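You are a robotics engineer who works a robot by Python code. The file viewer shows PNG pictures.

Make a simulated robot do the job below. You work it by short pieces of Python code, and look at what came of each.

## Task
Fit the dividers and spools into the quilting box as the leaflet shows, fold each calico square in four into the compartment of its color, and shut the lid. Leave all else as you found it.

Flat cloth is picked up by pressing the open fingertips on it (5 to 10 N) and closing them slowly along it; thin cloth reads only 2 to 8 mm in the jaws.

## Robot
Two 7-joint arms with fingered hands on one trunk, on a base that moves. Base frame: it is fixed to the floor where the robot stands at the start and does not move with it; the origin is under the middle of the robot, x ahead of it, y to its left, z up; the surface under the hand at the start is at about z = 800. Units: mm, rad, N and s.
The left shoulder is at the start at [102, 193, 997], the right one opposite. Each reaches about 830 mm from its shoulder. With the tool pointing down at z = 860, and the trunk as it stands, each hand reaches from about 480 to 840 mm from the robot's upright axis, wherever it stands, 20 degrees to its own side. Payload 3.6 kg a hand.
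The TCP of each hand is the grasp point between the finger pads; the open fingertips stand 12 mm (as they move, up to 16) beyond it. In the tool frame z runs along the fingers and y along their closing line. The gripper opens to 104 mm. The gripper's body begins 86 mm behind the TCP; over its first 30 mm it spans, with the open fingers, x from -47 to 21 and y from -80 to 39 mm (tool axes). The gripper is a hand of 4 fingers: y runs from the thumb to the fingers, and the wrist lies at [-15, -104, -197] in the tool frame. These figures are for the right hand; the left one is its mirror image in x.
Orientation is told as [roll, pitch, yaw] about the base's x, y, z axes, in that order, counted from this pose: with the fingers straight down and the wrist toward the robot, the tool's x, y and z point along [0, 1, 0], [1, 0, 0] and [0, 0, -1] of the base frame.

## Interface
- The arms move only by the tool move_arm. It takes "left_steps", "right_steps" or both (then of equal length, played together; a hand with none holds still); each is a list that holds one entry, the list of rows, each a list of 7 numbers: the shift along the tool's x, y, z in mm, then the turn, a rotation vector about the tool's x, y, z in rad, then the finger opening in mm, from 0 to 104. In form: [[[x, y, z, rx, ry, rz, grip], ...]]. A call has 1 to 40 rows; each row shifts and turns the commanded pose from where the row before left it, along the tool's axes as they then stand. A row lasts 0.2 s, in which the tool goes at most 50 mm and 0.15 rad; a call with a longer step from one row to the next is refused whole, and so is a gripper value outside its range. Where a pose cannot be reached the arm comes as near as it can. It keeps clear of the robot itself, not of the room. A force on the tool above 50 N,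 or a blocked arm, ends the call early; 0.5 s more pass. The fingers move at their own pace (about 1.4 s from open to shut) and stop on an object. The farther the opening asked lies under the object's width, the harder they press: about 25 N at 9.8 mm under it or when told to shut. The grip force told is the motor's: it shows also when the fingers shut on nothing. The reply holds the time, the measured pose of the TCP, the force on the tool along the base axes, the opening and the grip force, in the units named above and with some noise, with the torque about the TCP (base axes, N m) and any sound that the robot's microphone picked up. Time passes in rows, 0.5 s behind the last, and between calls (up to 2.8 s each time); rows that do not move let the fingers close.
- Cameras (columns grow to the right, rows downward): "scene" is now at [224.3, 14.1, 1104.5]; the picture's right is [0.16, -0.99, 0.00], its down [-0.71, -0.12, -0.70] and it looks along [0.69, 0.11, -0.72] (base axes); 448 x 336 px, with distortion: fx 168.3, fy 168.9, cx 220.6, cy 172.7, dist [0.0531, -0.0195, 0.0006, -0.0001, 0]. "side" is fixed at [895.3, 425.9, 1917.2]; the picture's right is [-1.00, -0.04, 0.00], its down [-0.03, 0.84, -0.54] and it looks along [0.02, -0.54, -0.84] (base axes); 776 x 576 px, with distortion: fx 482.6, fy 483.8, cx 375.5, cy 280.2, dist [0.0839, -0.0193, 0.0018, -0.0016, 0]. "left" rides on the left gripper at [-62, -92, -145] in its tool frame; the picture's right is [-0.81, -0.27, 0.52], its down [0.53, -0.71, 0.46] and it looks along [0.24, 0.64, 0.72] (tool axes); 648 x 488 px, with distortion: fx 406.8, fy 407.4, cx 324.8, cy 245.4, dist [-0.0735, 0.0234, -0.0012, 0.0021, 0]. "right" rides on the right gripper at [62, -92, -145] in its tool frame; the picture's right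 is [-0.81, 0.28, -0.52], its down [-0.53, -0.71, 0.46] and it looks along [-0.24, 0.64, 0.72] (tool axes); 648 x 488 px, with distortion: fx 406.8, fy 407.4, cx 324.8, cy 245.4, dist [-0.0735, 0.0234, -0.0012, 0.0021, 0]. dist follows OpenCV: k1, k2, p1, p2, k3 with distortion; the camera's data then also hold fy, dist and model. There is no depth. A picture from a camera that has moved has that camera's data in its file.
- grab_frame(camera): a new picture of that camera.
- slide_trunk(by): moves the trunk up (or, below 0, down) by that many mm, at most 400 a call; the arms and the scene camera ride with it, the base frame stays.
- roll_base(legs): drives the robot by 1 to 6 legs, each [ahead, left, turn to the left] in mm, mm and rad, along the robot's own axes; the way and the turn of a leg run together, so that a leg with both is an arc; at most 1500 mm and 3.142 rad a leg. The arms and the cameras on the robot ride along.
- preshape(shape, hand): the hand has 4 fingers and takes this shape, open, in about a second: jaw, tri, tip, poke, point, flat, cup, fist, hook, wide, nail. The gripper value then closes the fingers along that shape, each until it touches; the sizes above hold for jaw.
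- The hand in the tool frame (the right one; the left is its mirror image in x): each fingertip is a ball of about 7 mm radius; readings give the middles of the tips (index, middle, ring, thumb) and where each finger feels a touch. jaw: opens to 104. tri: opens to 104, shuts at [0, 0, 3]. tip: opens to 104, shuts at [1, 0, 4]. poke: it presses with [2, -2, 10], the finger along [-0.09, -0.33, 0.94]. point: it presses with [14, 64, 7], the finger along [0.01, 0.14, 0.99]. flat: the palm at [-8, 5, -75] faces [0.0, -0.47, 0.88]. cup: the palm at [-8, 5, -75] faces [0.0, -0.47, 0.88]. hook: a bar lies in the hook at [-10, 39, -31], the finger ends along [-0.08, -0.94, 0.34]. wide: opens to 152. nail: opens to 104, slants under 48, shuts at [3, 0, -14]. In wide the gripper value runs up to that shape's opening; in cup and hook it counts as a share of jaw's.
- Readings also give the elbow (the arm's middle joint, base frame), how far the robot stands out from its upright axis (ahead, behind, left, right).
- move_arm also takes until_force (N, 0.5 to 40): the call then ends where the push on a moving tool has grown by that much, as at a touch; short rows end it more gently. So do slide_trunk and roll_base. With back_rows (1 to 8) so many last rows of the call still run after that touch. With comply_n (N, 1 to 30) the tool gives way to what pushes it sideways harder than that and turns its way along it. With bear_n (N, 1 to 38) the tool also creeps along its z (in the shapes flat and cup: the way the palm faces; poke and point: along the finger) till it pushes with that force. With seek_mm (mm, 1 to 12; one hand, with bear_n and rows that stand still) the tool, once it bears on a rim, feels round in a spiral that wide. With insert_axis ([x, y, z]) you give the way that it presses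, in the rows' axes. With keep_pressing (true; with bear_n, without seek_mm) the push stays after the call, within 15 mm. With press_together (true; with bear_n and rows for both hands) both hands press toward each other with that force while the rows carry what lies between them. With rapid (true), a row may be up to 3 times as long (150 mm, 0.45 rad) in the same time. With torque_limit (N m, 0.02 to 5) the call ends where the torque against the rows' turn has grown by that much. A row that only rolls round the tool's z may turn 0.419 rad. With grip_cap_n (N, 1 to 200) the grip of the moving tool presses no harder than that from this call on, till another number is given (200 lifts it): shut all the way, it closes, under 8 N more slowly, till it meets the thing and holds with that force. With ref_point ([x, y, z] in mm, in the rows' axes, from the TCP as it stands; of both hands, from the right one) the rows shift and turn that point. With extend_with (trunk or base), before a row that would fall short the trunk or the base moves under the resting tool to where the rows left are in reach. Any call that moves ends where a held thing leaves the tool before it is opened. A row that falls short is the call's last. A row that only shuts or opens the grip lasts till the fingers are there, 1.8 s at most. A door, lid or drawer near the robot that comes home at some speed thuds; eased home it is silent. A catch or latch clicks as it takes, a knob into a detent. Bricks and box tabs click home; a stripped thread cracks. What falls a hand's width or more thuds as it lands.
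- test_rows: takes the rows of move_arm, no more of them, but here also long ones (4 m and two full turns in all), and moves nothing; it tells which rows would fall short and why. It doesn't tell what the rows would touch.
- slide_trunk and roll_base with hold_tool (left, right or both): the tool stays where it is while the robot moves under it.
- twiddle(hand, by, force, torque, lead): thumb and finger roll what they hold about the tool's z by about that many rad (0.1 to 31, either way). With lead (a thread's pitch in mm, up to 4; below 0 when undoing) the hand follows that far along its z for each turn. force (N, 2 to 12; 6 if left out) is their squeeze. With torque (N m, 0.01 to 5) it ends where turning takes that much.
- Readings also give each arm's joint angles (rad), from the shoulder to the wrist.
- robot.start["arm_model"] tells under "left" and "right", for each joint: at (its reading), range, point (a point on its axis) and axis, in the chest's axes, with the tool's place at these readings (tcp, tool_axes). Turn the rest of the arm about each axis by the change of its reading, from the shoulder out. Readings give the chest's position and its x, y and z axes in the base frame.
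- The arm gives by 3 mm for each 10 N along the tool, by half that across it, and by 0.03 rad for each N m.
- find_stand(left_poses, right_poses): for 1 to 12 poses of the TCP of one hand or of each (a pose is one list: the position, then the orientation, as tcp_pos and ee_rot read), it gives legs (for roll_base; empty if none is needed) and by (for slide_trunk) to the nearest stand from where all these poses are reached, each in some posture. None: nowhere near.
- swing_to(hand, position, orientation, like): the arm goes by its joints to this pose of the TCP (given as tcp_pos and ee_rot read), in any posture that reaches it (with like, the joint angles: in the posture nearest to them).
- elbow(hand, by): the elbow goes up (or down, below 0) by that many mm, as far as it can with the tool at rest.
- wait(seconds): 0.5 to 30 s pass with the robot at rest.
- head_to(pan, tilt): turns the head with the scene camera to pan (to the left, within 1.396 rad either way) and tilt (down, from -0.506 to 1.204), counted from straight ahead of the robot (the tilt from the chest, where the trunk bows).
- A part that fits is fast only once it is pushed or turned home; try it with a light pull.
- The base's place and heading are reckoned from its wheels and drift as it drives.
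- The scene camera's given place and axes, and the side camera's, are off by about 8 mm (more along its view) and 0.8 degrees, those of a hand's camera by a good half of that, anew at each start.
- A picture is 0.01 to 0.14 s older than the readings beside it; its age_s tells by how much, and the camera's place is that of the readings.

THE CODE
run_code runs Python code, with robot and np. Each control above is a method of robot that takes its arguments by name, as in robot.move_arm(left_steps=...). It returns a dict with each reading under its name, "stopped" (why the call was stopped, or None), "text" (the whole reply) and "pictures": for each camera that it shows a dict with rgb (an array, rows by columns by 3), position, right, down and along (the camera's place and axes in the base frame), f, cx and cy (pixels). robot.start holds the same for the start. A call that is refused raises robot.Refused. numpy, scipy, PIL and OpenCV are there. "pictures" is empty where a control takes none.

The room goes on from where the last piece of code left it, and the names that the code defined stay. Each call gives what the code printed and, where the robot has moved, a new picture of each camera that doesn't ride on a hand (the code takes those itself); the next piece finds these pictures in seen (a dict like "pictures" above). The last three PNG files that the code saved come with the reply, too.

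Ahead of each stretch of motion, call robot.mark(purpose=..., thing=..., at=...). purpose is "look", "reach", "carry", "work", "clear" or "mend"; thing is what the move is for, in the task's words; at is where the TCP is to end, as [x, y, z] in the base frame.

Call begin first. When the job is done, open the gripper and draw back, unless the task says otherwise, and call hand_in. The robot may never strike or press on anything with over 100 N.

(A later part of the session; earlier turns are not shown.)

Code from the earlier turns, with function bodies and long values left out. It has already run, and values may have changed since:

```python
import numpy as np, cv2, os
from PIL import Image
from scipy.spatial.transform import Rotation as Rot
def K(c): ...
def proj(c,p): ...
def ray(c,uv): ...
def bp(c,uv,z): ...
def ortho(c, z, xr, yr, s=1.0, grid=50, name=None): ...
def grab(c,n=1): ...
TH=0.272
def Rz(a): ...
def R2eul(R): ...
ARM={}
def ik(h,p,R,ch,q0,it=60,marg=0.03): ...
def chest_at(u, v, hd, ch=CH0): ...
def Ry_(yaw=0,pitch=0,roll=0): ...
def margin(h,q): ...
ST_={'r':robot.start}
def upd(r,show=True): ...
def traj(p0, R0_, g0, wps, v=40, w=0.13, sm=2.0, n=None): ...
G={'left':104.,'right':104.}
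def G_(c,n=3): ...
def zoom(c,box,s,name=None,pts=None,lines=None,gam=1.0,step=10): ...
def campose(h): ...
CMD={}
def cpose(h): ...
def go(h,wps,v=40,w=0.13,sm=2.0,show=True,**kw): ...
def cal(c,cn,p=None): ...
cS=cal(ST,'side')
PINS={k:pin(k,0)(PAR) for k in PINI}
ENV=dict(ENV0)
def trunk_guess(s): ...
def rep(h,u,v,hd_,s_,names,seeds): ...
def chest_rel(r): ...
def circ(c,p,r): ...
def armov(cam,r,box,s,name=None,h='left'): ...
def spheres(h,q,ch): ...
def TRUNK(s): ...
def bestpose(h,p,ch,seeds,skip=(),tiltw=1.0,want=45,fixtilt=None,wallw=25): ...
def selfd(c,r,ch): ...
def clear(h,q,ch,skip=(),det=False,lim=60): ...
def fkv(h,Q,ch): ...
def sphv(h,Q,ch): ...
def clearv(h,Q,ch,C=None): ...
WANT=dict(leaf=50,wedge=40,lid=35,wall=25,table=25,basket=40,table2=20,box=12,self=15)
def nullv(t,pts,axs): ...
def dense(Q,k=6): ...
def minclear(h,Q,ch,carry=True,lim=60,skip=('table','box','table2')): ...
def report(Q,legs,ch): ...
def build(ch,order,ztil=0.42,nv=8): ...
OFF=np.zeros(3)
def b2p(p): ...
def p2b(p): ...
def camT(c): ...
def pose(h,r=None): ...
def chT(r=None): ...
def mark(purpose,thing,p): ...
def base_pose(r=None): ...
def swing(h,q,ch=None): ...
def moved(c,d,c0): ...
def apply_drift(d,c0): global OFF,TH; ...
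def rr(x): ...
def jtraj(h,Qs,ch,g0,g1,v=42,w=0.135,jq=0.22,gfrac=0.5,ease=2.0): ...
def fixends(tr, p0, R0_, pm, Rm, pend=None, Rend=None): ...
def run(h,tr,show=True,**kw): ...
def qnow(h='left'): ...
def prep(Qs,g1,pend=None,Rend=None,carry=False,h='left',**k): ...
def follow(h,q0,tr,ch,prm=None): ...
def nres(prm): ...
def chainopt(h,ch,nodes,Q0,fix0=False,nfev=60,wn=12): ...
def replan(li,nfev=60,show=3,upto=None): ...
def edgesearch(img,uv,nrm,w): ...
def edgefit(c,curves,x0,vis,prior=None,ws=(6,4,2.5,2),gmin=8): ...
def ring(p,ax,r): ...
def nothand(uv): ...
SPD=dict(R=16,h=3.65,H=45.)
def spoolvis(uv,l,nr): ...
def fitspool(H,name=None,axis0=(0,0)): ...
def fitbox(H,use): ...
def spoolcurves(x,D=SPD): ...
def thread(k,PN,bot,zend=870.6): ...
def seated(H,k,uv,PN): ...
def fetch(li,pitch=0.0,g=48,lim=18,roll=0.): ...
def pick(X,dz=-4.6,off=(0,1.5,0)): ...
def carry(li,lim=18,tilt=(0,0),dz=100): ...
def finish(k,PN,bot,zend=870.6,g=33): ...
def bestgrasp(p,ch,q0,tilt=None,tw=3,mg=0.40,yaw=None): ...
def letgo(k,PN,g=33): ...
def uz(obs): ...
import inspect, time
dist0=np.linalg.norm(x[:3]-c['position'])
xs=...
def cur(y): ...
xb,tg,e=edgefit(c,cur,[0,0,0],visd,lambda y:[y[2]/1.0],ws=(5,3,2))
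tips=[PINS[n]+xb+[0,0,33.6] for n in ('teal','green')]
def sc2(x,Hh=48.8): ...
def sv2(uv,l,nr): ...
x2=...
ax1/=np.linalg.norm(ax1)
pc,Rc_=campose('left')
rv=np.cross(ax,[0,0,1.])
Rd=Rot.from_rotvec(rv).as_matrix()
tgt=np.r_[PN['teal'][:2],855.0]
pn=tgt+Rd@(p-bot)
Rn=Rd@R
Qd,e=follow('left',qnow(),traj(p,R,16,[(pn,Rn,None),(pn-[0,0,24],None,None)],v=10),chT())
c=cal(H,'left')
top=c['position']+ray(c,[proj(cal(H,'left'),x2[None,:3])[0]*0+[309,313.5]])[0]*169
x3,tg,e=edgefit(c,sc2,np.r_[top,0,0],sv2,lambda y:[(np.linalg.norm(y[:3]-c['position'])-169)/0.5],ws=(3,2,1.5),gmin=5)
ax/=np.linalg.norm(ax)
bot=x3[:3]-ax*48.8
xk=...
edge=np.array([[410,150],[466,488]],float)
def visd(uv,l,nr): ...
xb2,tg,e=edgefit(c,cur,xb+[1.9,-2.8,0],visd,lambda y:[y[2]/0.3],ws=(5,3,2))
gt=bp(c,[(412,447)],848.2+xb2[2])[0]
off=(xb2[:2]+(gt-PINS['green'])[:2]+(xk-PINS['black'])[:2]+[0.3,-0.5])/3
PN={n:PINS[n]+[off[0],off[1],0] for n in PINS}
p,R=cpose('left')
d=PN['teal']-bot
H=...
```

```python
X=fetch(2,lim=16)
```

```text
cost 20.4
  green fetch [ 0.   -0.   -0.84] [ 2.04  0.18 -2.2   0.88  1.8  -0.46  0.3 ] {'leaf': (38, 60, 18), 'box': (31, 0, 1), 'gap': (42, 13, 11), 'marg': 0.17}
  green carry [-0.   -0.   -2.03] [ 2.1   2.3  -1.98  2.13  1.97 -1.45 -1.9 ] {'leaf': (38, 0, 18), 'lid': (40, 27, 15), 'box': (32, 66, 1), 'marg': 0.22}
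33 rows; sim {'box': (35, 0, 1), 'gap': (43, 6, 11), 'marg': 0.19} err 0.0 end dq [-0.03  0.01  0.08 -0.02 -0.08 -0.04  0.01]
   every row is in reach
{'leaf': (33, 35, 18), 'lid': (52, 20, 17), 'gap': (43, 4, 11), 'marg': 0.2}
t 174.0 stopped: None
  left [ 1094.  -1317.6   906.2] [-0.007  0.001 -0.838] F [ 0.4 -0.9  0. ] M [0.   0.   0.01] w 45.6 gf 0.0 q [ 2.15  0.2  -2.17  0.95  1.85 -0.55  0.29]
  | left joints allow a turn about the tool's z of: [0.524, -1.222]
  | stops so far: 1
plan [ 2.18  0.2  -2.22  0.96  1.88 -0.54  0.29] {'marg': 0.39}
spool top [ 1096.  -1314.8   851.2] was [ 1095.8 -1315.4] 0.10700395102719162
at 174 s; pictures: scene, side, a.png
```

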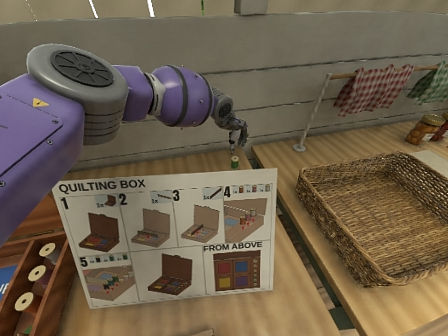

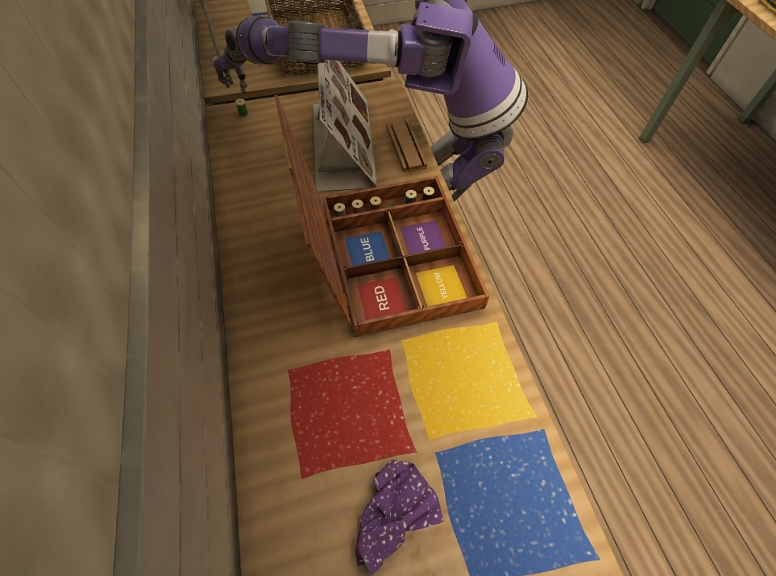

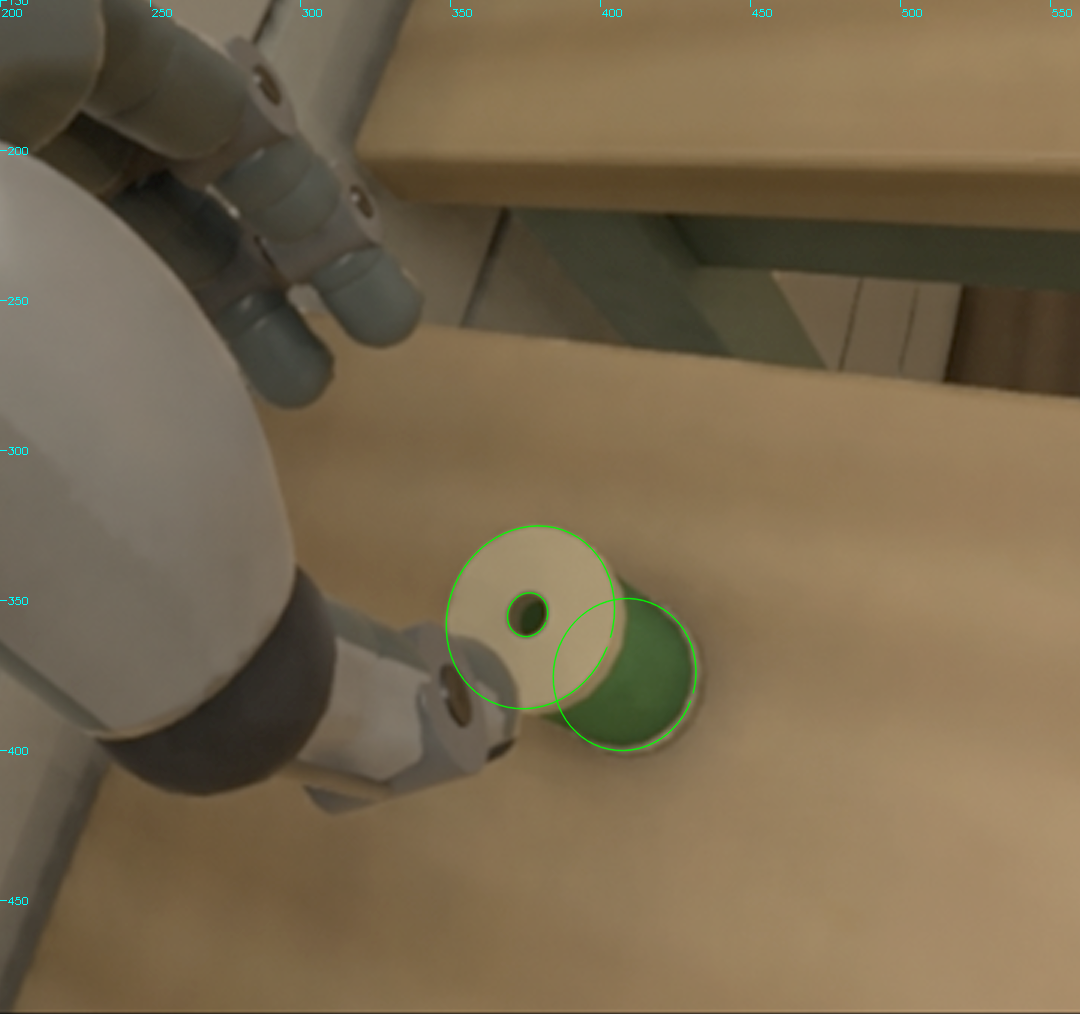

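```python
r=pick(X)
if 18<r['left_width']<28:
    H=carry(3,lim=16)
    if H is not None:
        top,ax,i1=fitspool(H);PN,i2=fitbox(H,['green'])
        c=cal(H,'left');bot=top-ax*SPD['H'];print('bot',bot.round(1),'pin',PN['green'].round(1))
        Image.fromarray(i1).save('a.png');zoom(H,(0,0,648,488),1.8,'b.png',lines=[proj(c,ring(PN['green'],np.array([0,0,1.]),20.3))],gam=.7,step=50)
```

```text
grasp [ 1097.  -1310.3   847.5] [2.  3.3 1. ]
{'leaf': (24, 0, 18), 'marg': 0.51}
t 176.8 stopped: None
  left [ 1094.7 -1311.5   845.5] [-0.004  0.002 -0.838] F [ 0.9 -0.2  0.4] M [-0.04  0.   -0.03] w 21.2 gf 17.9 q [ 1.98  0.2  -2.06  0.86  1.69 -0.53  0.28]
  | left_touch: [[-7.5, 14.8, 4.5], [7.5, 13.2, 4.1], -, [0.1, -14.8, 3.0]]
  | left joints allow a turn about the tool's z of: [0.0, 0.0]
  | stops so far: 1
  tips [[-9.6, 18.4, 4.2], [9.8, 16.9, 4.4], [25.2, -7.2, -60.3], [-0.8, -20.2, 3.3]]
cost 12.9
  green carry [-0.   -0.   -2.01] [ 2.1   2.3  -1.99  2.13  1.97 -1.45 -1.89] {'leaf': (27, 0, 18), 'lid': (41, 27, 15), 'box': (32, 66, 1), 'marg': 0.21}
25 rows; sim {'leaf': (32, 0, 18), 'lid': (40, 10, 15), 'marg': 0.22} err 0.0 end dq [-0.02 -0.01 -0.02 -0.01 -0.01  0.03 -0.02]
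   every row is in reach
t 182.3 stopped: None
  left [ 701.8 -761.1  914.5] [-0.003  0.001 -2.015] F [ 0.8 -0.1  0.1] M [ 0.02  0.01 -0.01] w 23.6 gf 19.2 q [ 2.21  2.35 -1.86  2.17  2.   -1.64 -1.79]
  | left_touch: [[-6.3, 15.1, 3.9], [6.9, 14.8, 3.6], -, [-1.1, -14.8, 2.9]]
  | left joints allow a turn about the tool's z of: [1.745, -1.047]
  | stops so far: 1
plan [ 2.14  2.34 -1.85  2.17  2.03 -1.59 -1.82]
spool top [ 702.2 -764.4  920.9] axis [-0.021  0.002  1.   ] res 0.11 113
box offset [ 0.34  0.09  0.22 -0.   20.58] res 0.12 47
bot [ 703.2 -764.5  872.5] pin [ 700.5 -761.8  814.8]
at 182 s; pictures: scene, side, a.png, b.png
```

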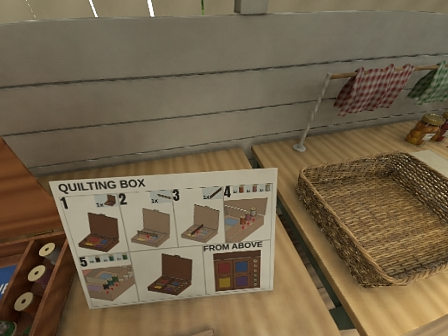

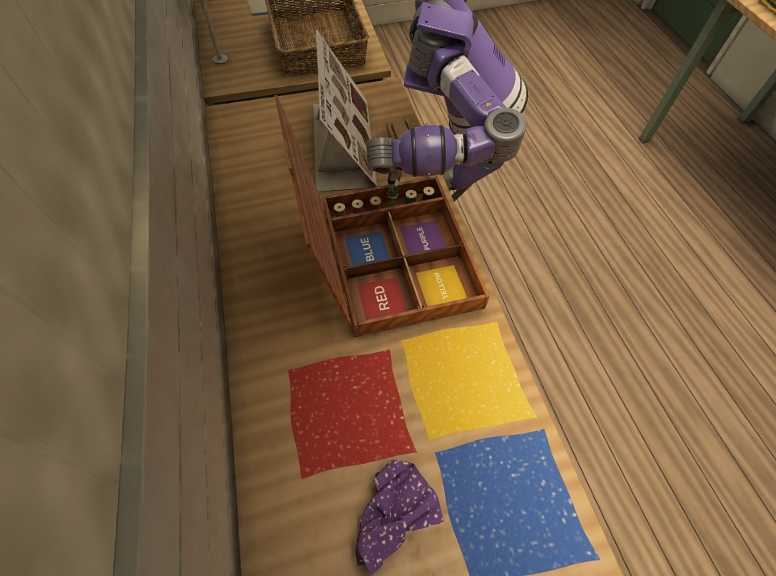

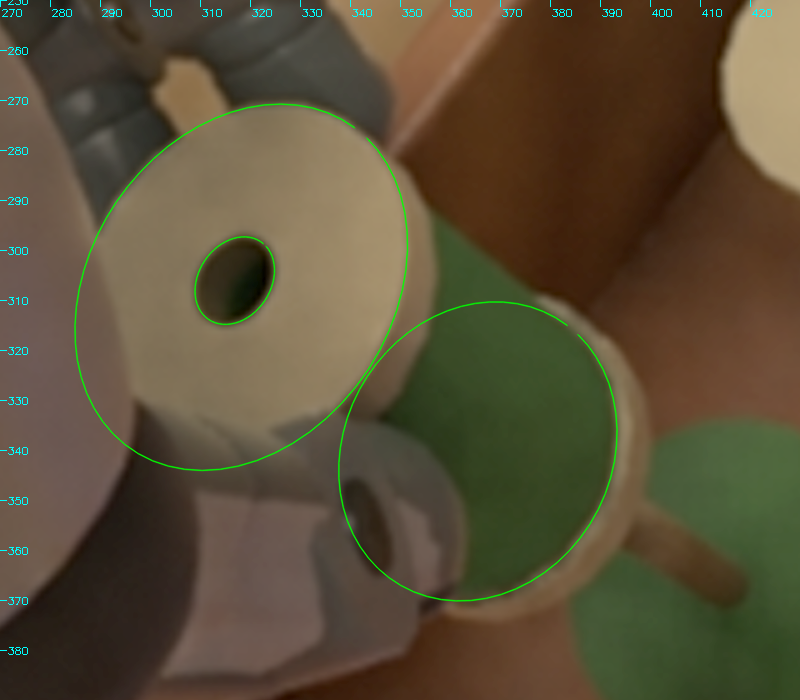

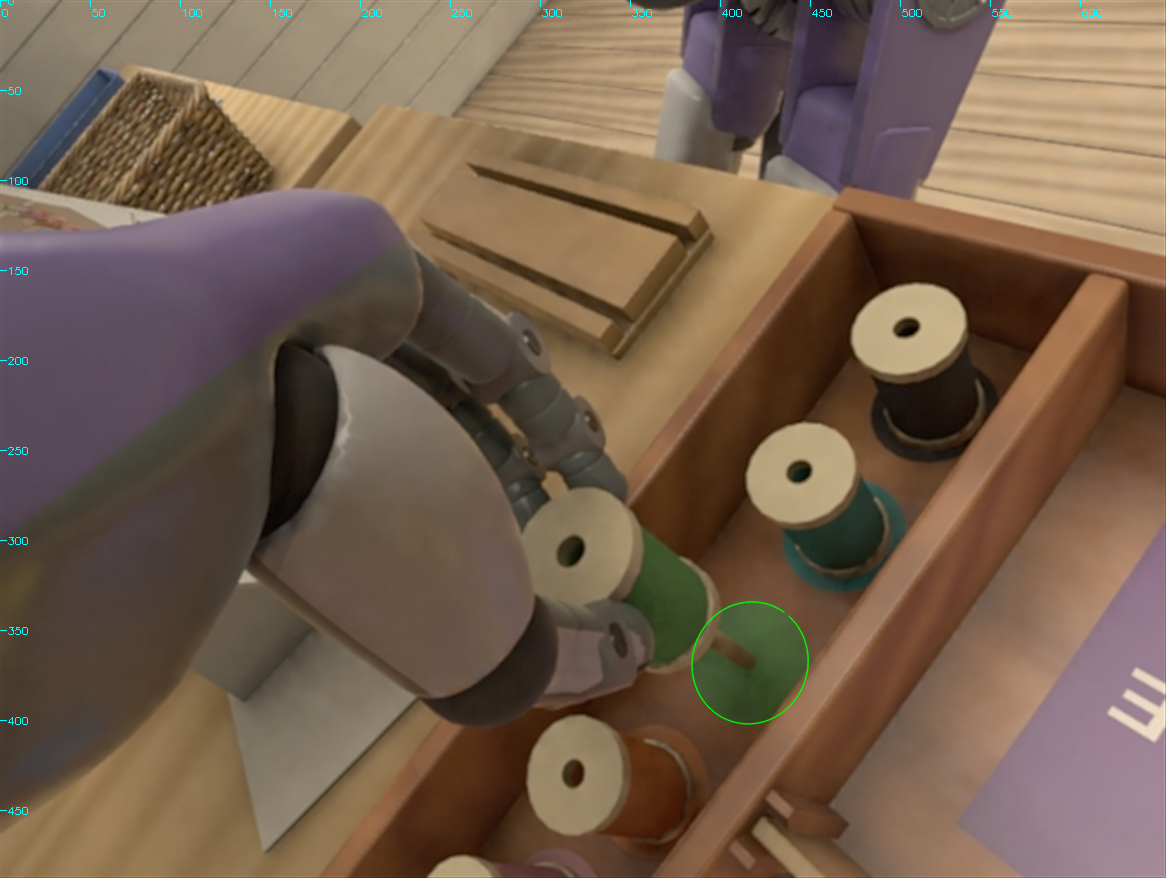

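```python
x3,tg,e=edgefit(c,sc2,np.r_[top,ax[:2]*100],sv2,lambda y:[(np.linalg.norm(y[:3]-c['position'])-np.linalg.norm(top-c['position']))/3],ws=(4,2,1.5),gmin=5)
ax3=np.r_[x3[3:]/100,1];ax3/=np.linalg.norm(ax3);bot3=x3[:3]-ax3*48.8;print(x3.round(1),e,len(tg),'bot',bot3.round(1))
for n in ('black','teal','orange'):
    xk,tg2,e=edgefit(c,lambda y:spoolcurves(np.r_[y,0,0])[:2],PN[n]+[0,0,49],lambda uv,l,nr:nothand(uv),ws=(5,3,2));print(n,(xk-PN[n]).round(1),round(e,2))
b=(bot+bot3)/2
if np.linalg.norm((bot-bot3)[:2])<2.5:
    ok=finish('green',PN,b,zend=871,g=32);print(ok)
```

```text
[ 702.1 -763.6  921.9   -0.9   -1.6] 0.0911271251384404 117 bot [ 702.6 -762.8  873.1]
black [-0.2 -0.2 47.2] 0.13
teal [-0.2 -1.1 46.5] 0.12
orange [ 0.6 -0.7 46.5] 0.1
shift [-2.4  1.8  0. ]
t 184.6 stopped: None
  left [ 698.5 -760.4  870. ] [-0.003  0.003 -2.015] F [ 0.5 -0.4  0.5] M [-0.01 -0.02 -0.03] w 22.6 gf 15.8 q [ 2.23  2.35 -2.02  2.13  1.91 -1.55 -1.86]
  | left_touch: [[-7.1, 13.6, 4.1], [5.5, 13.2, 3.8], -, [-1.3, -14.6, 3.3]]
  | left joints allow a turn about the tool's z of: [1.92, -1.745]
  | stops so far: 1
t 186.1 stopped: None
  left [ 698.3 -760.2  870.2] [-0.005  0.003 -2.015] F [-0.2 -0.   0.7] M [-0.    0.02  0.02] w 31.6 gf 0.1 q [ 2.23  2.35 -2.02  2.13  1.91 -1.55 -1.86]
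  | left joints allow a turn about the tool's z of: [1.92, -1.745]
  | stops so far: 1
  tips [[-8.9, 23.1, 4.1], [8.0, 22.7, 4.6], [25.5, -6.5, -56.7], [-0.1, -24.1, 1.6]]
green top rel pin foot [ 0.8 -0.7 46.7] 0.09347854508410099
True
at 186 s; pictures: scene, side, b.png
```

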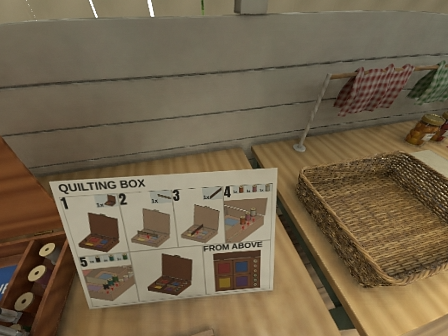

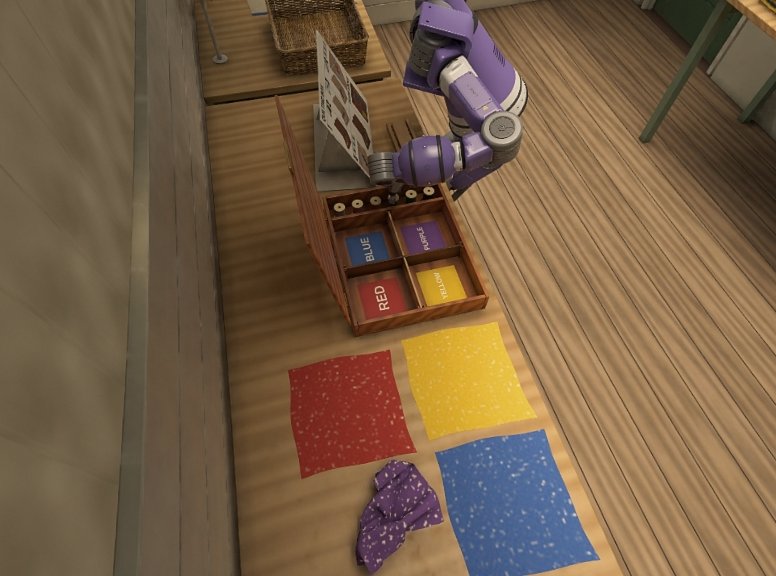

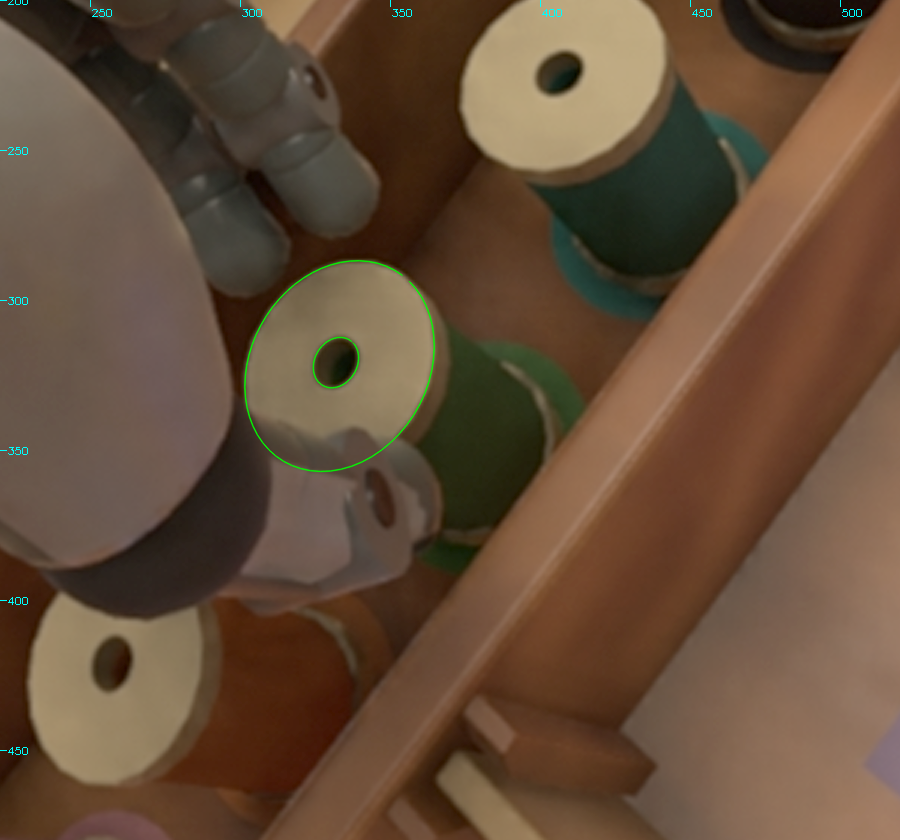

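```python
def sidecam(n=6):
    d=dict(cS);d['rgb']=grab('side',n)['rgb'];return d
Sd=sidecam(10)
ortho(Sd,805,(480,1240),(-450,320),1.5,50,'a.png')
zoom(Sd,(330,440,470,576),7,'b.png',gam=.7,step=20)
print(cS['position'],G_('side',1)['position'],TH,OFF)
print({h:(ARM[h]['lo'],ARM[h]['hi']) for h in ARM})
```

```text
[ 969.878  176.378 1912.188] [ 992.103  161.321 1917.2  ] 0.282294056583755 [13.601  1.673  0.   ]
{'left': (array([-1.152, -0.401, -2.566,  0.035, -2.862, -2.007, -3.002]), array([2.967, 2.566, 2.566, 2.513, 2.862, 2.007, 3.002])), 'right': (array([-1.152, -0.401, -2.566,  0.035, -2.862, -2.007, -3.002]), array([2.967, 2.566, 2.566, 2.513, 2.862, 2.007, 3.002]))}
at 186 s; pictures: a.png, b.png
```

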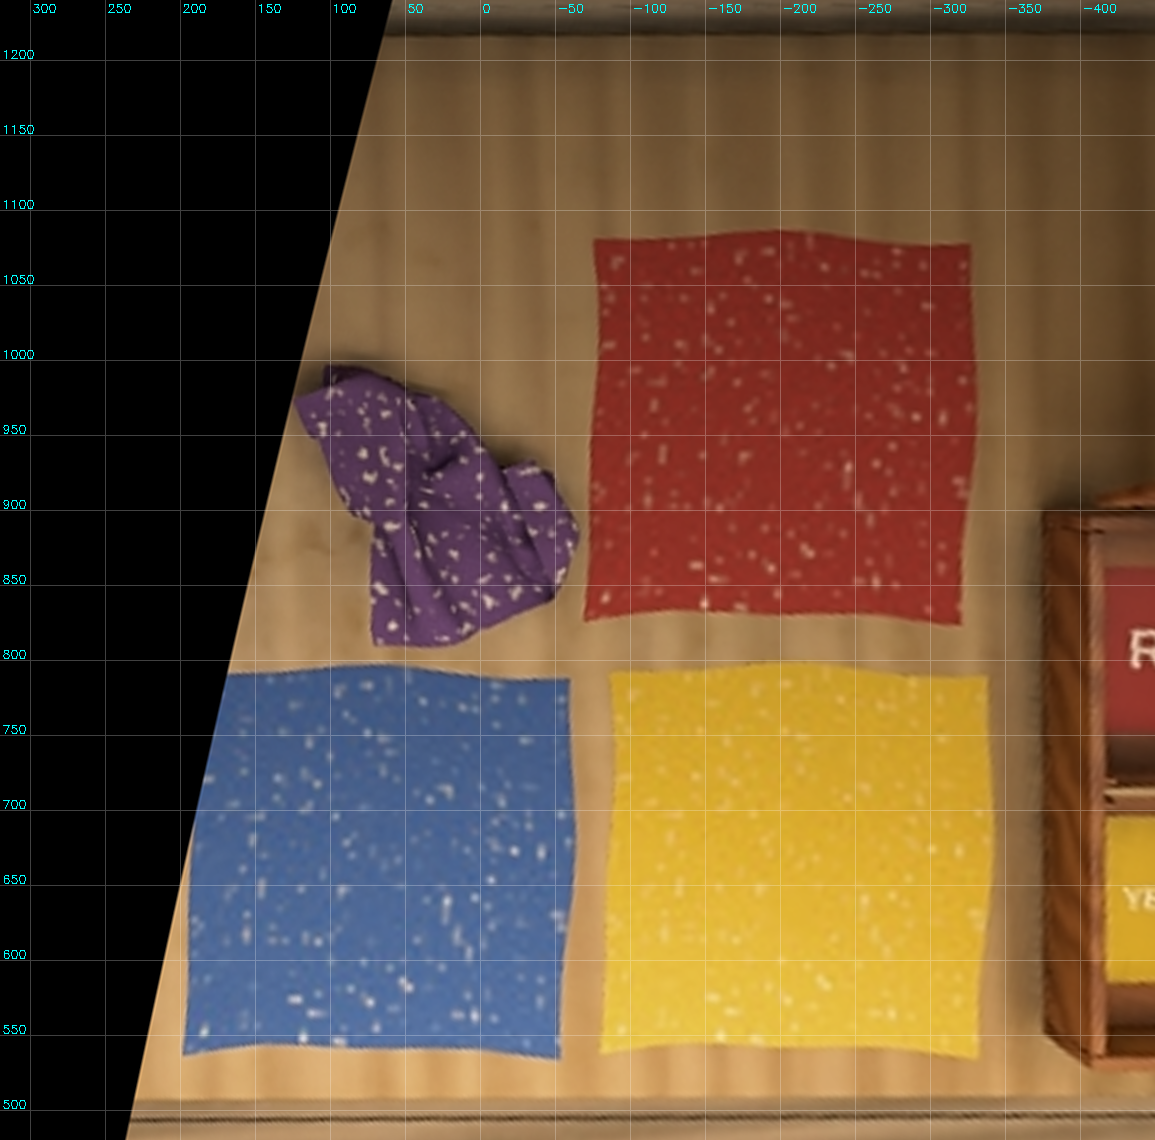

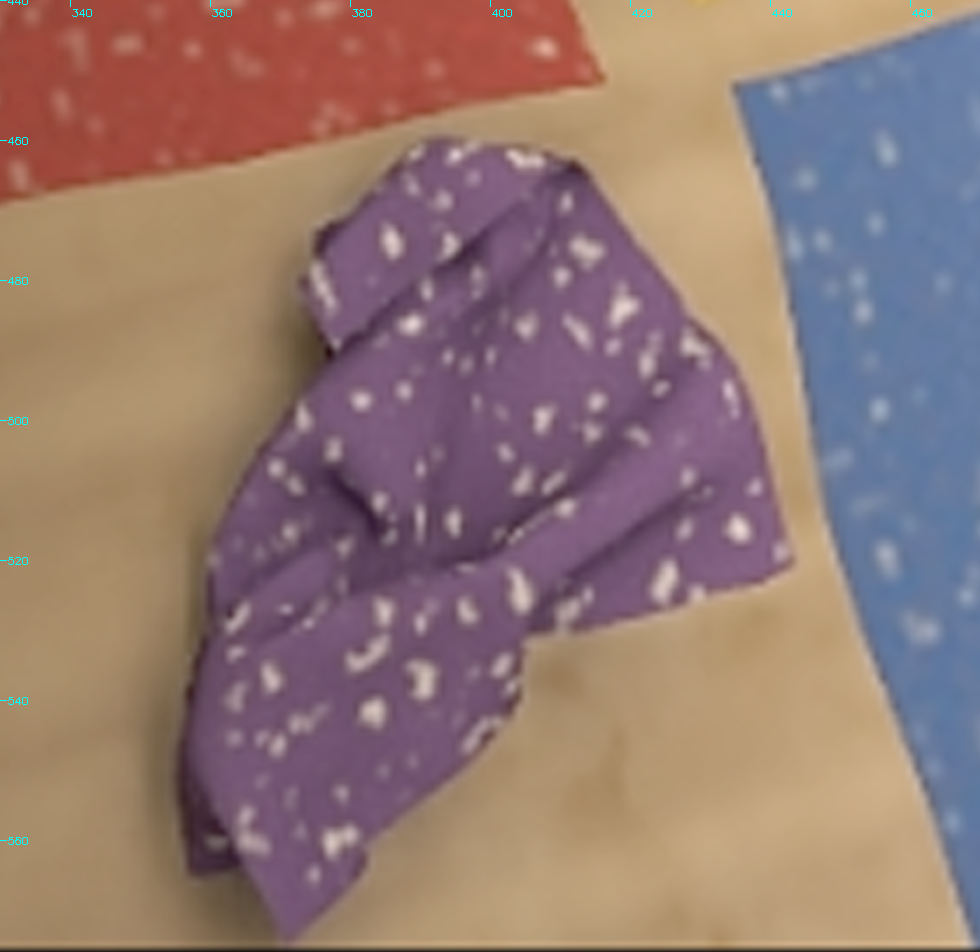

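```python
def relax(h,p,R,ch,q0,n=25):
    q,e=ik(h,p,R,ch,q0)
    if e>0.01: return q,e
    Q,err=follow(h,q,[(p,R,0)]*n,ch)
    return Q[-1],err/300
def best(h,p,R,ch,seeds):
    o=(-1,None)
    for s in seeds:
        q,e=ik(h,p,R,ch,s,marg=0.0)
        if e>0.005: continue
        # scan the null space
        for sg in (1,-1):
            qq=q.copy()
            for _ in range(14):
                mm=margin(h,qq)
                if mm>o[0] and np.sign(qq[5])==np.sign(s[5]): o=(mm,qq.copy())
                t,Rr,pts,axs=fkv(h,qq[None],ch);qq,e=ik(h,p,R,ch,qq+sg*0.15*nullv(t,pts,axs)[0],it=6,marg=0.0)
                if e>0.005: break
    return o
NAT=[[2.18,0.9,-1.3,1.7,1.5,-1.5,0.7],[2.0,1.6,-1.8,2.0,1.7,-1.4,-0.4]];FLP=[[2.2,0.8,-1.2,1.7,-1.8,1.6,-2.2]]
t0=time.time()
for s in (0,110):
  ch=chest_at(0,0,0,TRUNK(s))
  for yaw in (0,1.57):
    for nm,sd in (('nat',NAT[:1]),('flip',FLP)):
        print('trunk',s,'yaw',yaw,nm)
        for x in (850,750,650,550,450,380,320):
            print('  ',x,[round(best('right',np.array([x,y,815.]),Ry_(yaw),ch,sd)[0],2) for y in (200,100,0,-100,-250,-400)])
print(time.time()-t0)
```

```text
trunk 0 yaw 0 nat
   850 [-1, -1, -1, -1, -1, -1]
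   750 [-1, -1, np.float64(0.49), np.float64(0.75), np.float64(0.85), np.float64(0.61)]
   650 [np.float64(0.04), np.float64(0.43), np.float64(0.67), np.float64(0.71), np.float64(0.8), np.float64(0.89)]
   550 [np.float64(0.2), np.float64(0.52), np.float64(0.56), np.float64(0.43), np.float64(0.42), np.float64(0.67)]
   450 [np.float64(0.19), np.float64(0.44), np.float64(0.22), np.float64(0.05), np.float64(0.05), np.float64(0.33)]
   380 [np.float64(0.12), np.float64(0.33), np.float64(0.03), -1, -1, np.float64(0.15)]
   320 [np.float64(0.03), np.float64(0.22), -1, -1, -1, np.float64(0.03)]
trunk 0 yaw 0 flip
   850 [-1, -1, -1, -1, -1, -1]
   750 [-1, -1, np.float64(0.49), np.float64(0.66), np.float64(0.38), -1]
   650 [np.float64(0.04), np.float64(0.43), np.float64(0.67), np.float64(0.7), np.float64(0.67), np.float64(0.2)]
   550 [np.float64(0.2), np.float64(0.52), np.float64(0.57), np.float64(0.43), np.float64(0.42), np.float64(0.34)]
   450 [np.float64(0.19), np.float64(0.44), np.float64(0.23), np.float64(0.05), np.float64(0.05), np.float64(0.34)]
   380 [np.float64(0.13), np.float64(0.33), np.float64(0.03), -1, -1, np.float64(0.15)]
   320 [np.float64(0.03), np.float64(0.22), -1, -1, -1, np.float64(0.03)]
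trunk 0 yaw 1.57 nat
   850 [-1, -1, -1, -1, -1, -1]
   750 [-1, -1, -1, -1, -1, -1]
   650 [-1, np.float64(0.34), np.float64(0.66), np.float64(0.67), np.float64(0.49), -1]
   550 [np.float64(0.36), np.float64(0.68), np.float64(0.8), np.float64(0.78), np.float64(0.66), np.float64(0.44)]
   450 [np.float64(0.48), np.float64(0.67), np.float64(0.51), np.float64(0.47), np.float64(0.62), np.float64(0.46)]
   380 [np.float64(0.5), np.float64(0.41), np.float64(0.24), np.float64(0.19), np.float64(0.35), np.float64(0.54)]
   320 [np.float64(0.46), np.float64(0.22), np.float64(0.03), -1, np.float64(0.16), np.float64(0.54)]
trunk 0 yaw 1.57 flip
   850 [-1, -1, -1, -1, -1, -1]
   750 [-1, -1, -1, -1, -1, -1]
   650 [-1, -1, -1, -1, -1, -1]
   550 [-1, -1, -1, -1, -1, -1]
   450 [-1, -1, -1, -1, -1, -1]
   380 [np.float64(0.08), np.float64(0.0), -1, -1, -1, -1]
   320 [np.float64(0.38), np.float64(0.22), np.float64(0.02), -1, -1, -1]
trunk 110 yaw 0 nat
   850 [-1, -1, -1, -1, -1, -1]
   750 [-1, -1, np.float64(0.32), np.float64(0.65), np.float64(0.77), -1]
   650 [-1, np.float64(0.38), np.float64(0.69), np.float64(0.91), np.float64(1.0), np.float64(1.15)]
   550 [np.float64(0.17), np.float64(0.51), np.float64(0.69), np.float64(0.55), np.float64(0.54), np.float64(0.79)]
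   450 [np.float64(0.21), np.float64(0.46), np.float64(0.33), np.float64(0.17), np.float64(0.17), np.float64(0.44)]
   380 [np.float64(0.16), np.float64(0.38), np.float64(0.13), -1, -1, np.float64(0.25)]
   320 [np.float64(0.07), np.float64(0.26), -1, -1, -1, np.float64(0.12)]
trunk 110 yaw 0 flip
   850 [-1, -1, -1, -1, -1, -1]
   750 [-1, -1, np.float64(0.32), np.float64(0.63), np.float64(0.3), -1]
   650 [-1, np.float64(0.38), np.float64(0.66), np.float64(0.68), np.float64(0.76), np.float64(0.2)]
   550 [np.float64(0.17), np.float64(0.5), np.float64(0.57), np.float64(0.53), np.float64(0.54), np.float64(0.46)]
   450 [np.float64(0.21), np.float64(0.48), np.float64(0.33), np.float64(0.17), np.float64(0.17), np.float64(0.44)]
   380 [np.float64(0.16), np.float64(0.38), np.float64(0.13), -1, -1, np.float64(0.25)]
   320 [np.float64(0.08), np.float64(0.27), -1, -1, -1, np.float64(0.12)]
trunk 110 yaw 1.57 nat
   850 [-1, -1, -1, -1, -1, -1]
   750 [-1, -1, -1, -1, -1, -1]
   650 [-1, -1, np.float64(0.46), np.float64(0.58), -1, -1]
   550 [np.float64(0.29), np.float64(0.62), np.float64(0.89), np.float64(0.91), np.float64(0.75), np.float64(0.49)]
   450 [np.float64(0.46), np.float64(0.77), np.float64(0.64), np.float64(0.6), np.float64(0.74), np.float64(0.64)]
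   380 [np.float64(0.5), np.float64(0.52), np.float64(0.36), np.float64(0.32), np.float64(0.47), np.float64(0.69)]
   320 [np.float64(0.49), np.float64(0.32), np.float64(0.15), np.float64(0.1), np.float64(0.27), np.float64(0.68)]
trunk 110 yaw 1.57 flip
   850 [-1, -1, -1, -1, -1, -1]
   750 [-1, -1, -1, -1, -1, -1]
   650 [-1, -1, -1, -1, -1, -1]
   550 [-1, -1, -1, -1, -1, -1]
   450 [-1, -1, -1, -1, -1, -1]
   380 [np.float64(0.06), np.float64(0.06), -1, -1, -1, -1]
   320 [np.float64(0.41), np.float64(0.32), np.float64(0.15), -1, -1, -1]
19.256584644317627
at 186 s; pictures: none, as the robot has not moved
```

```python
P0=robot.start['pictures'];print(P0.keys())
ims=[cv2.resize(P0[k]['rgb'],None,fx=s,fy=s,interpolation=cv2.INTER_CUBIC) for k,s in (('scene',2.4),('side',1.3))]
Image.fromarray(ims[0]).save('a.png');Image.fromarray(ims[1]).save('b.png')
print(robot.start['stands out'])
for k,o in ENV.items(): print(k,o)
print(WANT)
```

```text
dict_keys(['scene', 'right', 'left', 'side'])
[644.0, 294.0, 507.0, 429.0]
leaf (array([  766.906, -1085.108,   935.5  ]), array([[-0.153, -0.988,  0.   ],
       [ 0.499, -0.077,  0.863],
       [-0.853,  0.132,  0.505]]), array([208.965, 150.053,   3.   ]))
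wedge (array([  839.042, -1097.236,   913.   ]), array([[-0.156, -0.988,  0.   ],
       [-0.161,  0.025,  0.987],
       [-0.974,  0.154, -0.163]]), array([182.242, 108.45 ,   3.   ]))
lid (array([ 945.  , -591.43, 1045.  ]), array([[ 0.002, -1.   ,  0.   ],
       [ 0.174,  0.   ,  0.985],
       [-0.985, -0.002,  0.174]]), array([216.501, 175.668,   6.   ]))
wall (array([ 1308.5, -1000. ,  1250. ]), array([[1., 0., 0.],
       [0., 1., 0.],
       [0., 0., 1.]]), array([  91.5, 2000. , 1250. ]))
table (array([ 861., -535.,  788.]), array([[1., 0., 0.],
       [0., 1., 0.],
       [0., 0., 1.]]), array([356., 835.,  18.]))
basket (array([  772.5, -1695. ,   875. ]), array([[1., 0., 0.],
       [0., 1., 0.],
       [0., 0., 1.]]), array([172.5, 255. ,  75. ]))
table2 (array([  858.5, -1950. ,   800. ]), array([[1., 0., 0.],
       [0., 1., 0.],
       [0., 0., 1.]]), array([358.5, 550. ,  30. ]))
box (array([ 726.5, -591.5,  837. ]), array([[1., 0., 0.],
       [0., 1., 0.],
       [0., 0., 1.]]), array([174.5, 217.5,  31. ]))
gap (array([ 889.928, -851.919,  935.5  ]), array([[-0.17 , -0.985,  0.   ],
       [ 0.019, -0.003,  1.   ],
       [-0.985,  0.17 ,  0.019]]), array([ 44.142, 129.523,   3.   ]))
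{'leaf': 50, 'wedge': 40, 'lid': 35, 'wall': 25, 'table': 25, 'basket': 40, 'table2': 20, 'box': 12, 'self': 15, 'gap': 20}
at 186 s; pictures: a.png, b.png
```

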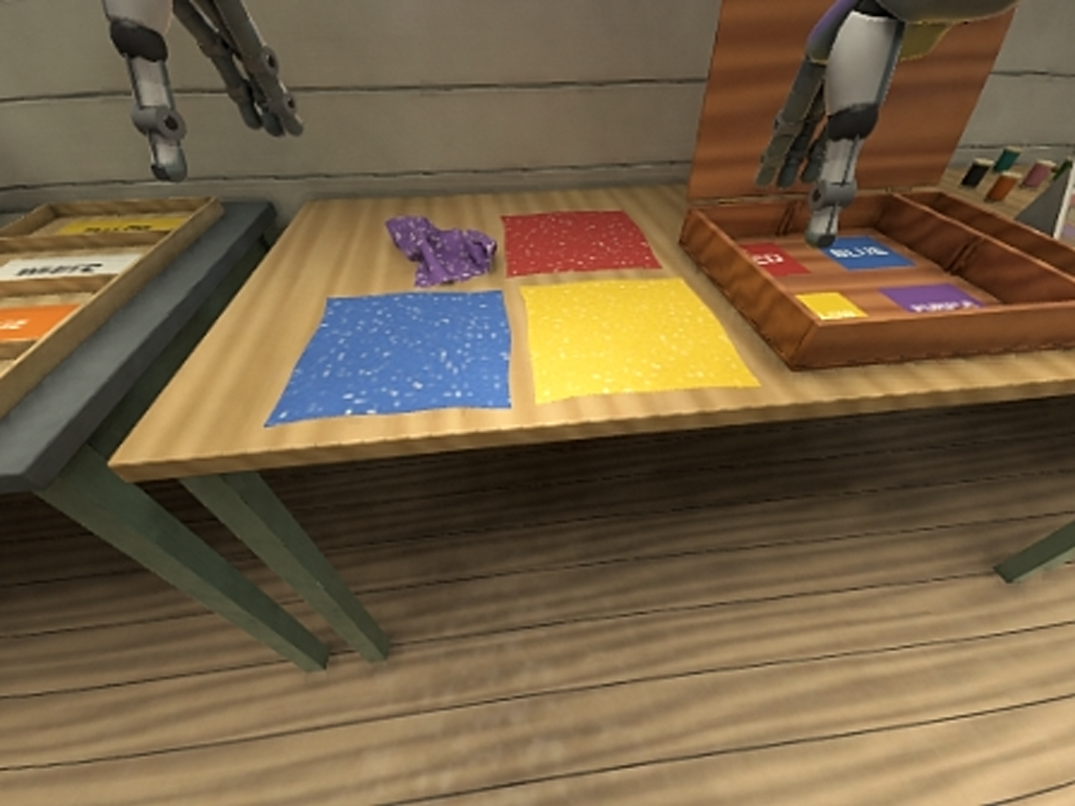

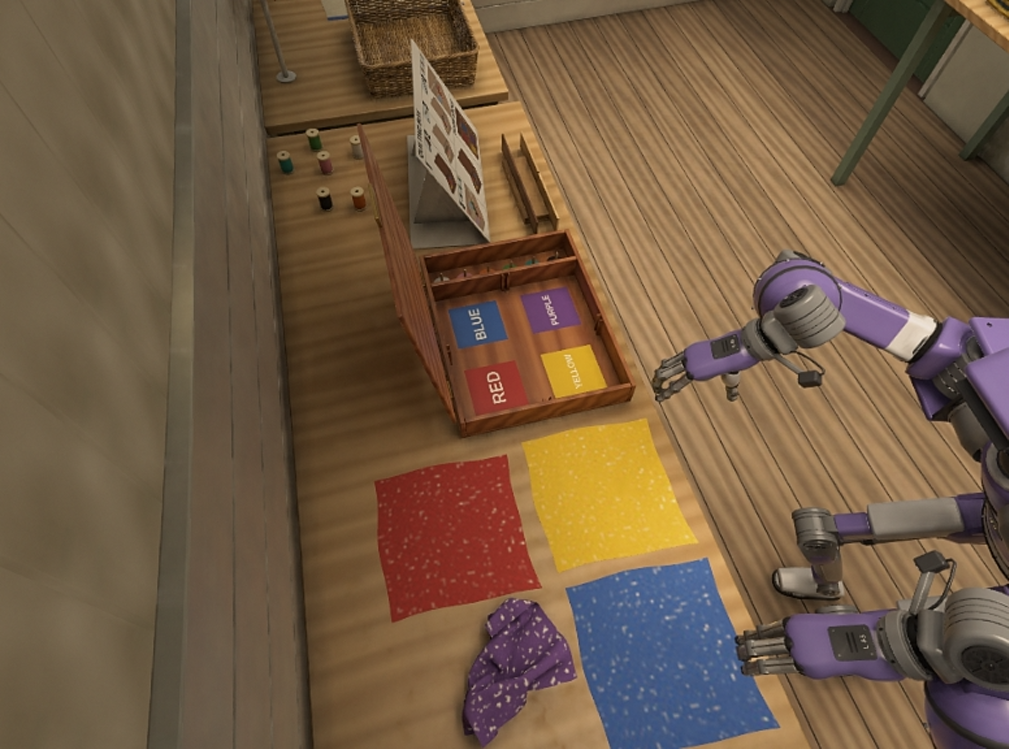

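```python
p,R=cpose('left')
wl=[(p+[0,0,30],None,None,20),(p+[-15,-10,150],Ry_(-1.85),45,40)]
trl=traj(p,R,G['left'],wl);Ql,e=follow('left',qnow(),trl,chT());print(minclear('left',Ql,chT(),False,80),e,Ql[-1].round(2))
def drivepath(p0,legs_):
    out=[];u,v,h=p0
    for a,l,t in legs_:
        for i in range(20):
            d=Rz(h+t/40)@np.array([a/20,l/20,0]);u+=d[0];v+=d[1];h+=t/20;out.append((u,v,h))
    return out
def legs_to(ps,p0=None):
    u0,v0,h0=p0 or base_pose();o=[]
    for u,v,hd_ in ps:
        d=Rz(-h0)@np.array([u-u0,v-v0,0]);a=hd_-h0;d=Rz(-a/2)@d/(np.sinc(a/2/np.pi));o.append([float(d[0]),float(d[1]),float(a)]);u0,v0,h0=u,v,hd_
    return o
LG=legs_to([(335,-970,-0.31),(95,-120,0)]);print(LG)
cr=chest_rel(ST_['r'])
for h,q in (('left',Ql[-1]),('right',qnow('right'))):
    m={}
    for u,v,hd_ in drivepath(base_pose(),LG):
        d=clearv(h,q[None],chest_at(u,v,hd_,cr))
        for k,x in d.items():
            x=x.copy();x[:,10]=999;m[k]=min(m.get(k,999),int(x.min()))
    print(h,m)
print(drivepath(base_pose(),LG)[-1])
```

```text
{'box': (35, 0, 1), 'marg': 0.1} 0.014349687970852716 [ 1.98  2.47 -1.42  2.26  2.32 -1.67 -1.62]
[[-131.44600943442254, 77.81821702801649, 0.07529405658375499], [-369.82491453602313, 805.9819889817483, 0.31]]
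left {'leaf': 162, 'wedge': 183, 'lid': 193, 'wall': 444, 'table': 190, 'basket': 505, 'table2': 530, 'box': 128, 'gap': 180, 'self': 254}
right {'leaf': 266, 'wedge': 300, 'lid': 317, 'wall': 457, 'table': 327, 'basket': 261, 'table2': 320, 'box': 343, 'gap': 326, 'self': 283}
(np.float64(94.99754017232857), np.float64(-119.99142145138623), np.float64(-2.914335439641036e-16))
at 186 s; pictures: none, as the robot has not moved
```

```python
mark('clear','green spool',trl[-1][0]);r=run('left',trl)
if not r['stopped']:
    mark('reach','yellow calico square',(765,-115,815))
    r=robot.roll_base(legs=LG);upd(r);CMD.clear();print(base_pose())
    if not r['stopped']:
        r=robot.slide_trunk(by=-100);upd(r);CMD.clear();print(base_pose(),chest_rel(r)[0])
```

```text
t 188.0 stopped: None
  left [ 683.1 -769.4 1020.5] [-0.004  0.004 -1.851] F [-0.6  0.5  0.2] M [0.   0.   0.01] w 43.3 gf 0.1 q [ 2.07  2.46 -1.44  2.27  2.29 -1.72 -1.56]
  | left joints allow a turn about the tool's z of: [1.571, -0.349]
  | stops so far: 1
t 196.9 stopped: None
  left [ 206.3  264.3 1019.5] [ 0.001  0.    -1.472] F [-1.5  0.6  1. ] M [0.02 0.05 0.  ] w 43.3 gf 0.1 q [ 2.07  2.46 -1.45  2.27  2.3  -1.72 -1.56]
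  right [ 551.6 -508.6 1319. ] [ 0.385  0.072 -0.108] F [-0.1  0.  -0.5] M [-0.03 -0.04  0.02] w 103.7 gf 0.0 q [ 2.31  1.05 -0.7   1.3  -1.66  2.01 -2.62]
  | stops so far: 1
(np.float64(87.10586166291803), np.float64(-121.4772649906914), np.float64(-0.008294056583754983))
t 198.6 stopped: None
  left [206.8 264.6 920. ] [ 0.001  0.    -1.472] F [ 0.4  0.3 -0.8] M [-0.02 -0.    0.  ] w 43.3 gf 0.1 q [ 1.84  2.56 -1.42  2.28  2.39 -1.53 -1.82]
  right [ 552.  -507.9 1220.5] [ 0.383  0.07  -0.109] F [-0.5  0.1 -0.8] M [ 0.01  0.07 -0.02] w 103.7 gf 0.1 q [ 2.43  1.1  -0.7   1.36 -1.6   2.01 -2.58]
  | stops so far: 1
(np.float64(87.13371762641788), np.float64(-121.38122309724123), np.float64(-0.008294056583754983)) [  70.472   -1.318 1095.9  ]
at 199 s; pictures: scene, side
```

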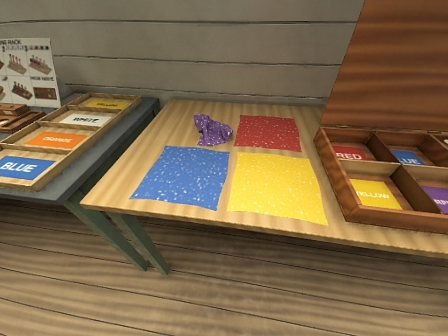

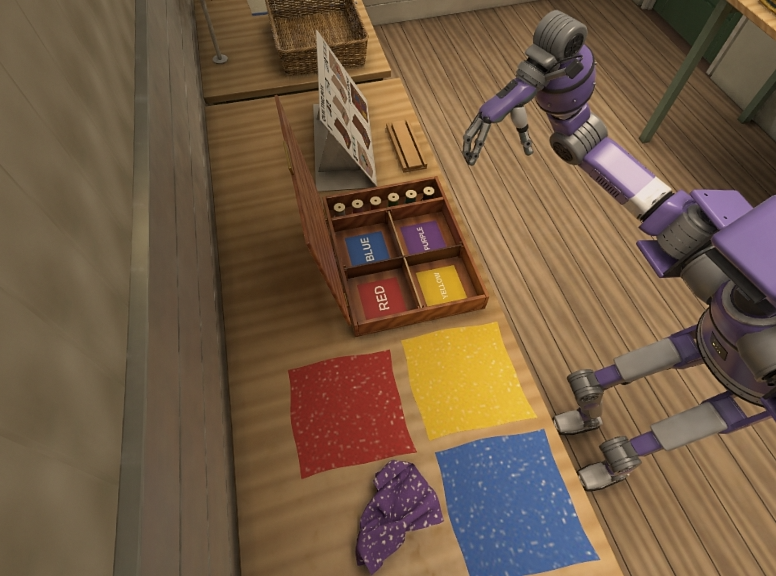

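```python
from scipy.spatial import cKDTree
ZT=805.
def cmask(img,col):
    hsv=cv2.cvtColor(np.ascontiguousarray(img).astype(np.uint8),cv2.COLOR_RGB2HSV).astype(int);Hh,Ss,Vv=hsv[...,0],hsv[...,1],hsv[...,2]
    f=img.astype(float)+1
    if col=='yellow': m=(Hh>=20)&(Hh<=32)&(Ss>150)&(Vv>70)
    elif col=='blue': m=(Hh>=95)&(Hh<=120)&(Ss>50)
    elif col=='red': m=((Hh<=6)|(Hh>=172))&(Ss>120)
    else: m=(Hh>=128)&(Hh<=170)&(Ss>50)
    return m.astype(np.uint8)
def outline(c,col,ur,vr,z=ZT,s=2.):
    im=ortho(c,z,ur,vr,s,0);m=cmask(im,col);m=cv2.morphologyEx(m,cv2.MORPH_CLOSE,np.ones((9,9),np.uint8));m=cv2.morphologyEx(m,cv2.MORPH_OPEN,np.ones((3,3),np.uint8))
    cs,_=cv2.findContours(m,cv2.RETR_EXTERNAL,cv2.CHAIN_APPROX_NONE);k=max(cs,key=cv2.contourArea)[:,0].astype(float)
    return np.c_[ur[1]-k[:,1]/s,vr[1]-k[:,0]/s]
def corners(o):
    c0=o.mean(0);return {n:o[np.argmax((o-c0)@np.array(d))].round(1) for n,d in dict(FL=(1,1),FR=(1,-1),NL=(-1,1),NR=(-1,-1)).items()}
Sd=sidecam(10);Sc=cal(G_('scene',10),'scene')
REG=dict(yellow=((510,815),(-365,-68)),blue=((510,806),(-74,215)),red=((812,1110),(-355,-62)))
OS={k:outline(Sd,k,*REG[k]) for k in REG};OC={k:outline(Sc,k,*REG[k]) for k in REG}
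for k in REG: print(k,corners(OS[k]),'\n   ',corners(OC[k]))
a=ortho(Sd,ZT,(480,1150),(-850,250),0.9,50);b=ortho(Sc,ZT,(480,1150),(-850,250),0.9,50)
Image.fromarray(np.concatenate([a,b],0)).save('a.png')
```

```text
yellow {'FL': array([791.5, -88. ]), 'FR': array([ 786.5, -337. ]), 'NL': array([540.5, -79.5]), 'NR': array([ 535.5, -330.5])} 
    {'FL': array([ 792., -102.]), 'FR': array([ 785.5, -349. ]), 'NL': array([542., -93.]), 'NR': array([ 528., -336.])}
blue {'FL': array([790., 170.]), 'FR': array([784.5, -57.5]), 'NL': array([539.5, 196. ]), 'NR': array([537. , -50.5])} 
    {'FL': array([784.5, 179. ]), 'FR': array([779., -65.]), 'NL': array([539.5, 186. ]), 'NR': array([532., -59.])}
red {'FL': array([1079.,  -78.]), 'FR': array([1074.5, -324.5]), 'NL': array([829.5, -71.5]), 'NR': array([ 826. , -316.5])} 
    {'FL': array([1070.,  -94.]), 'FR': array([1060.5, -330. ]), 'NL': array([830.5, -84.5]), 'NR': array([ 823.5, -323.5])}
at 199 s; pictures: a.png
```

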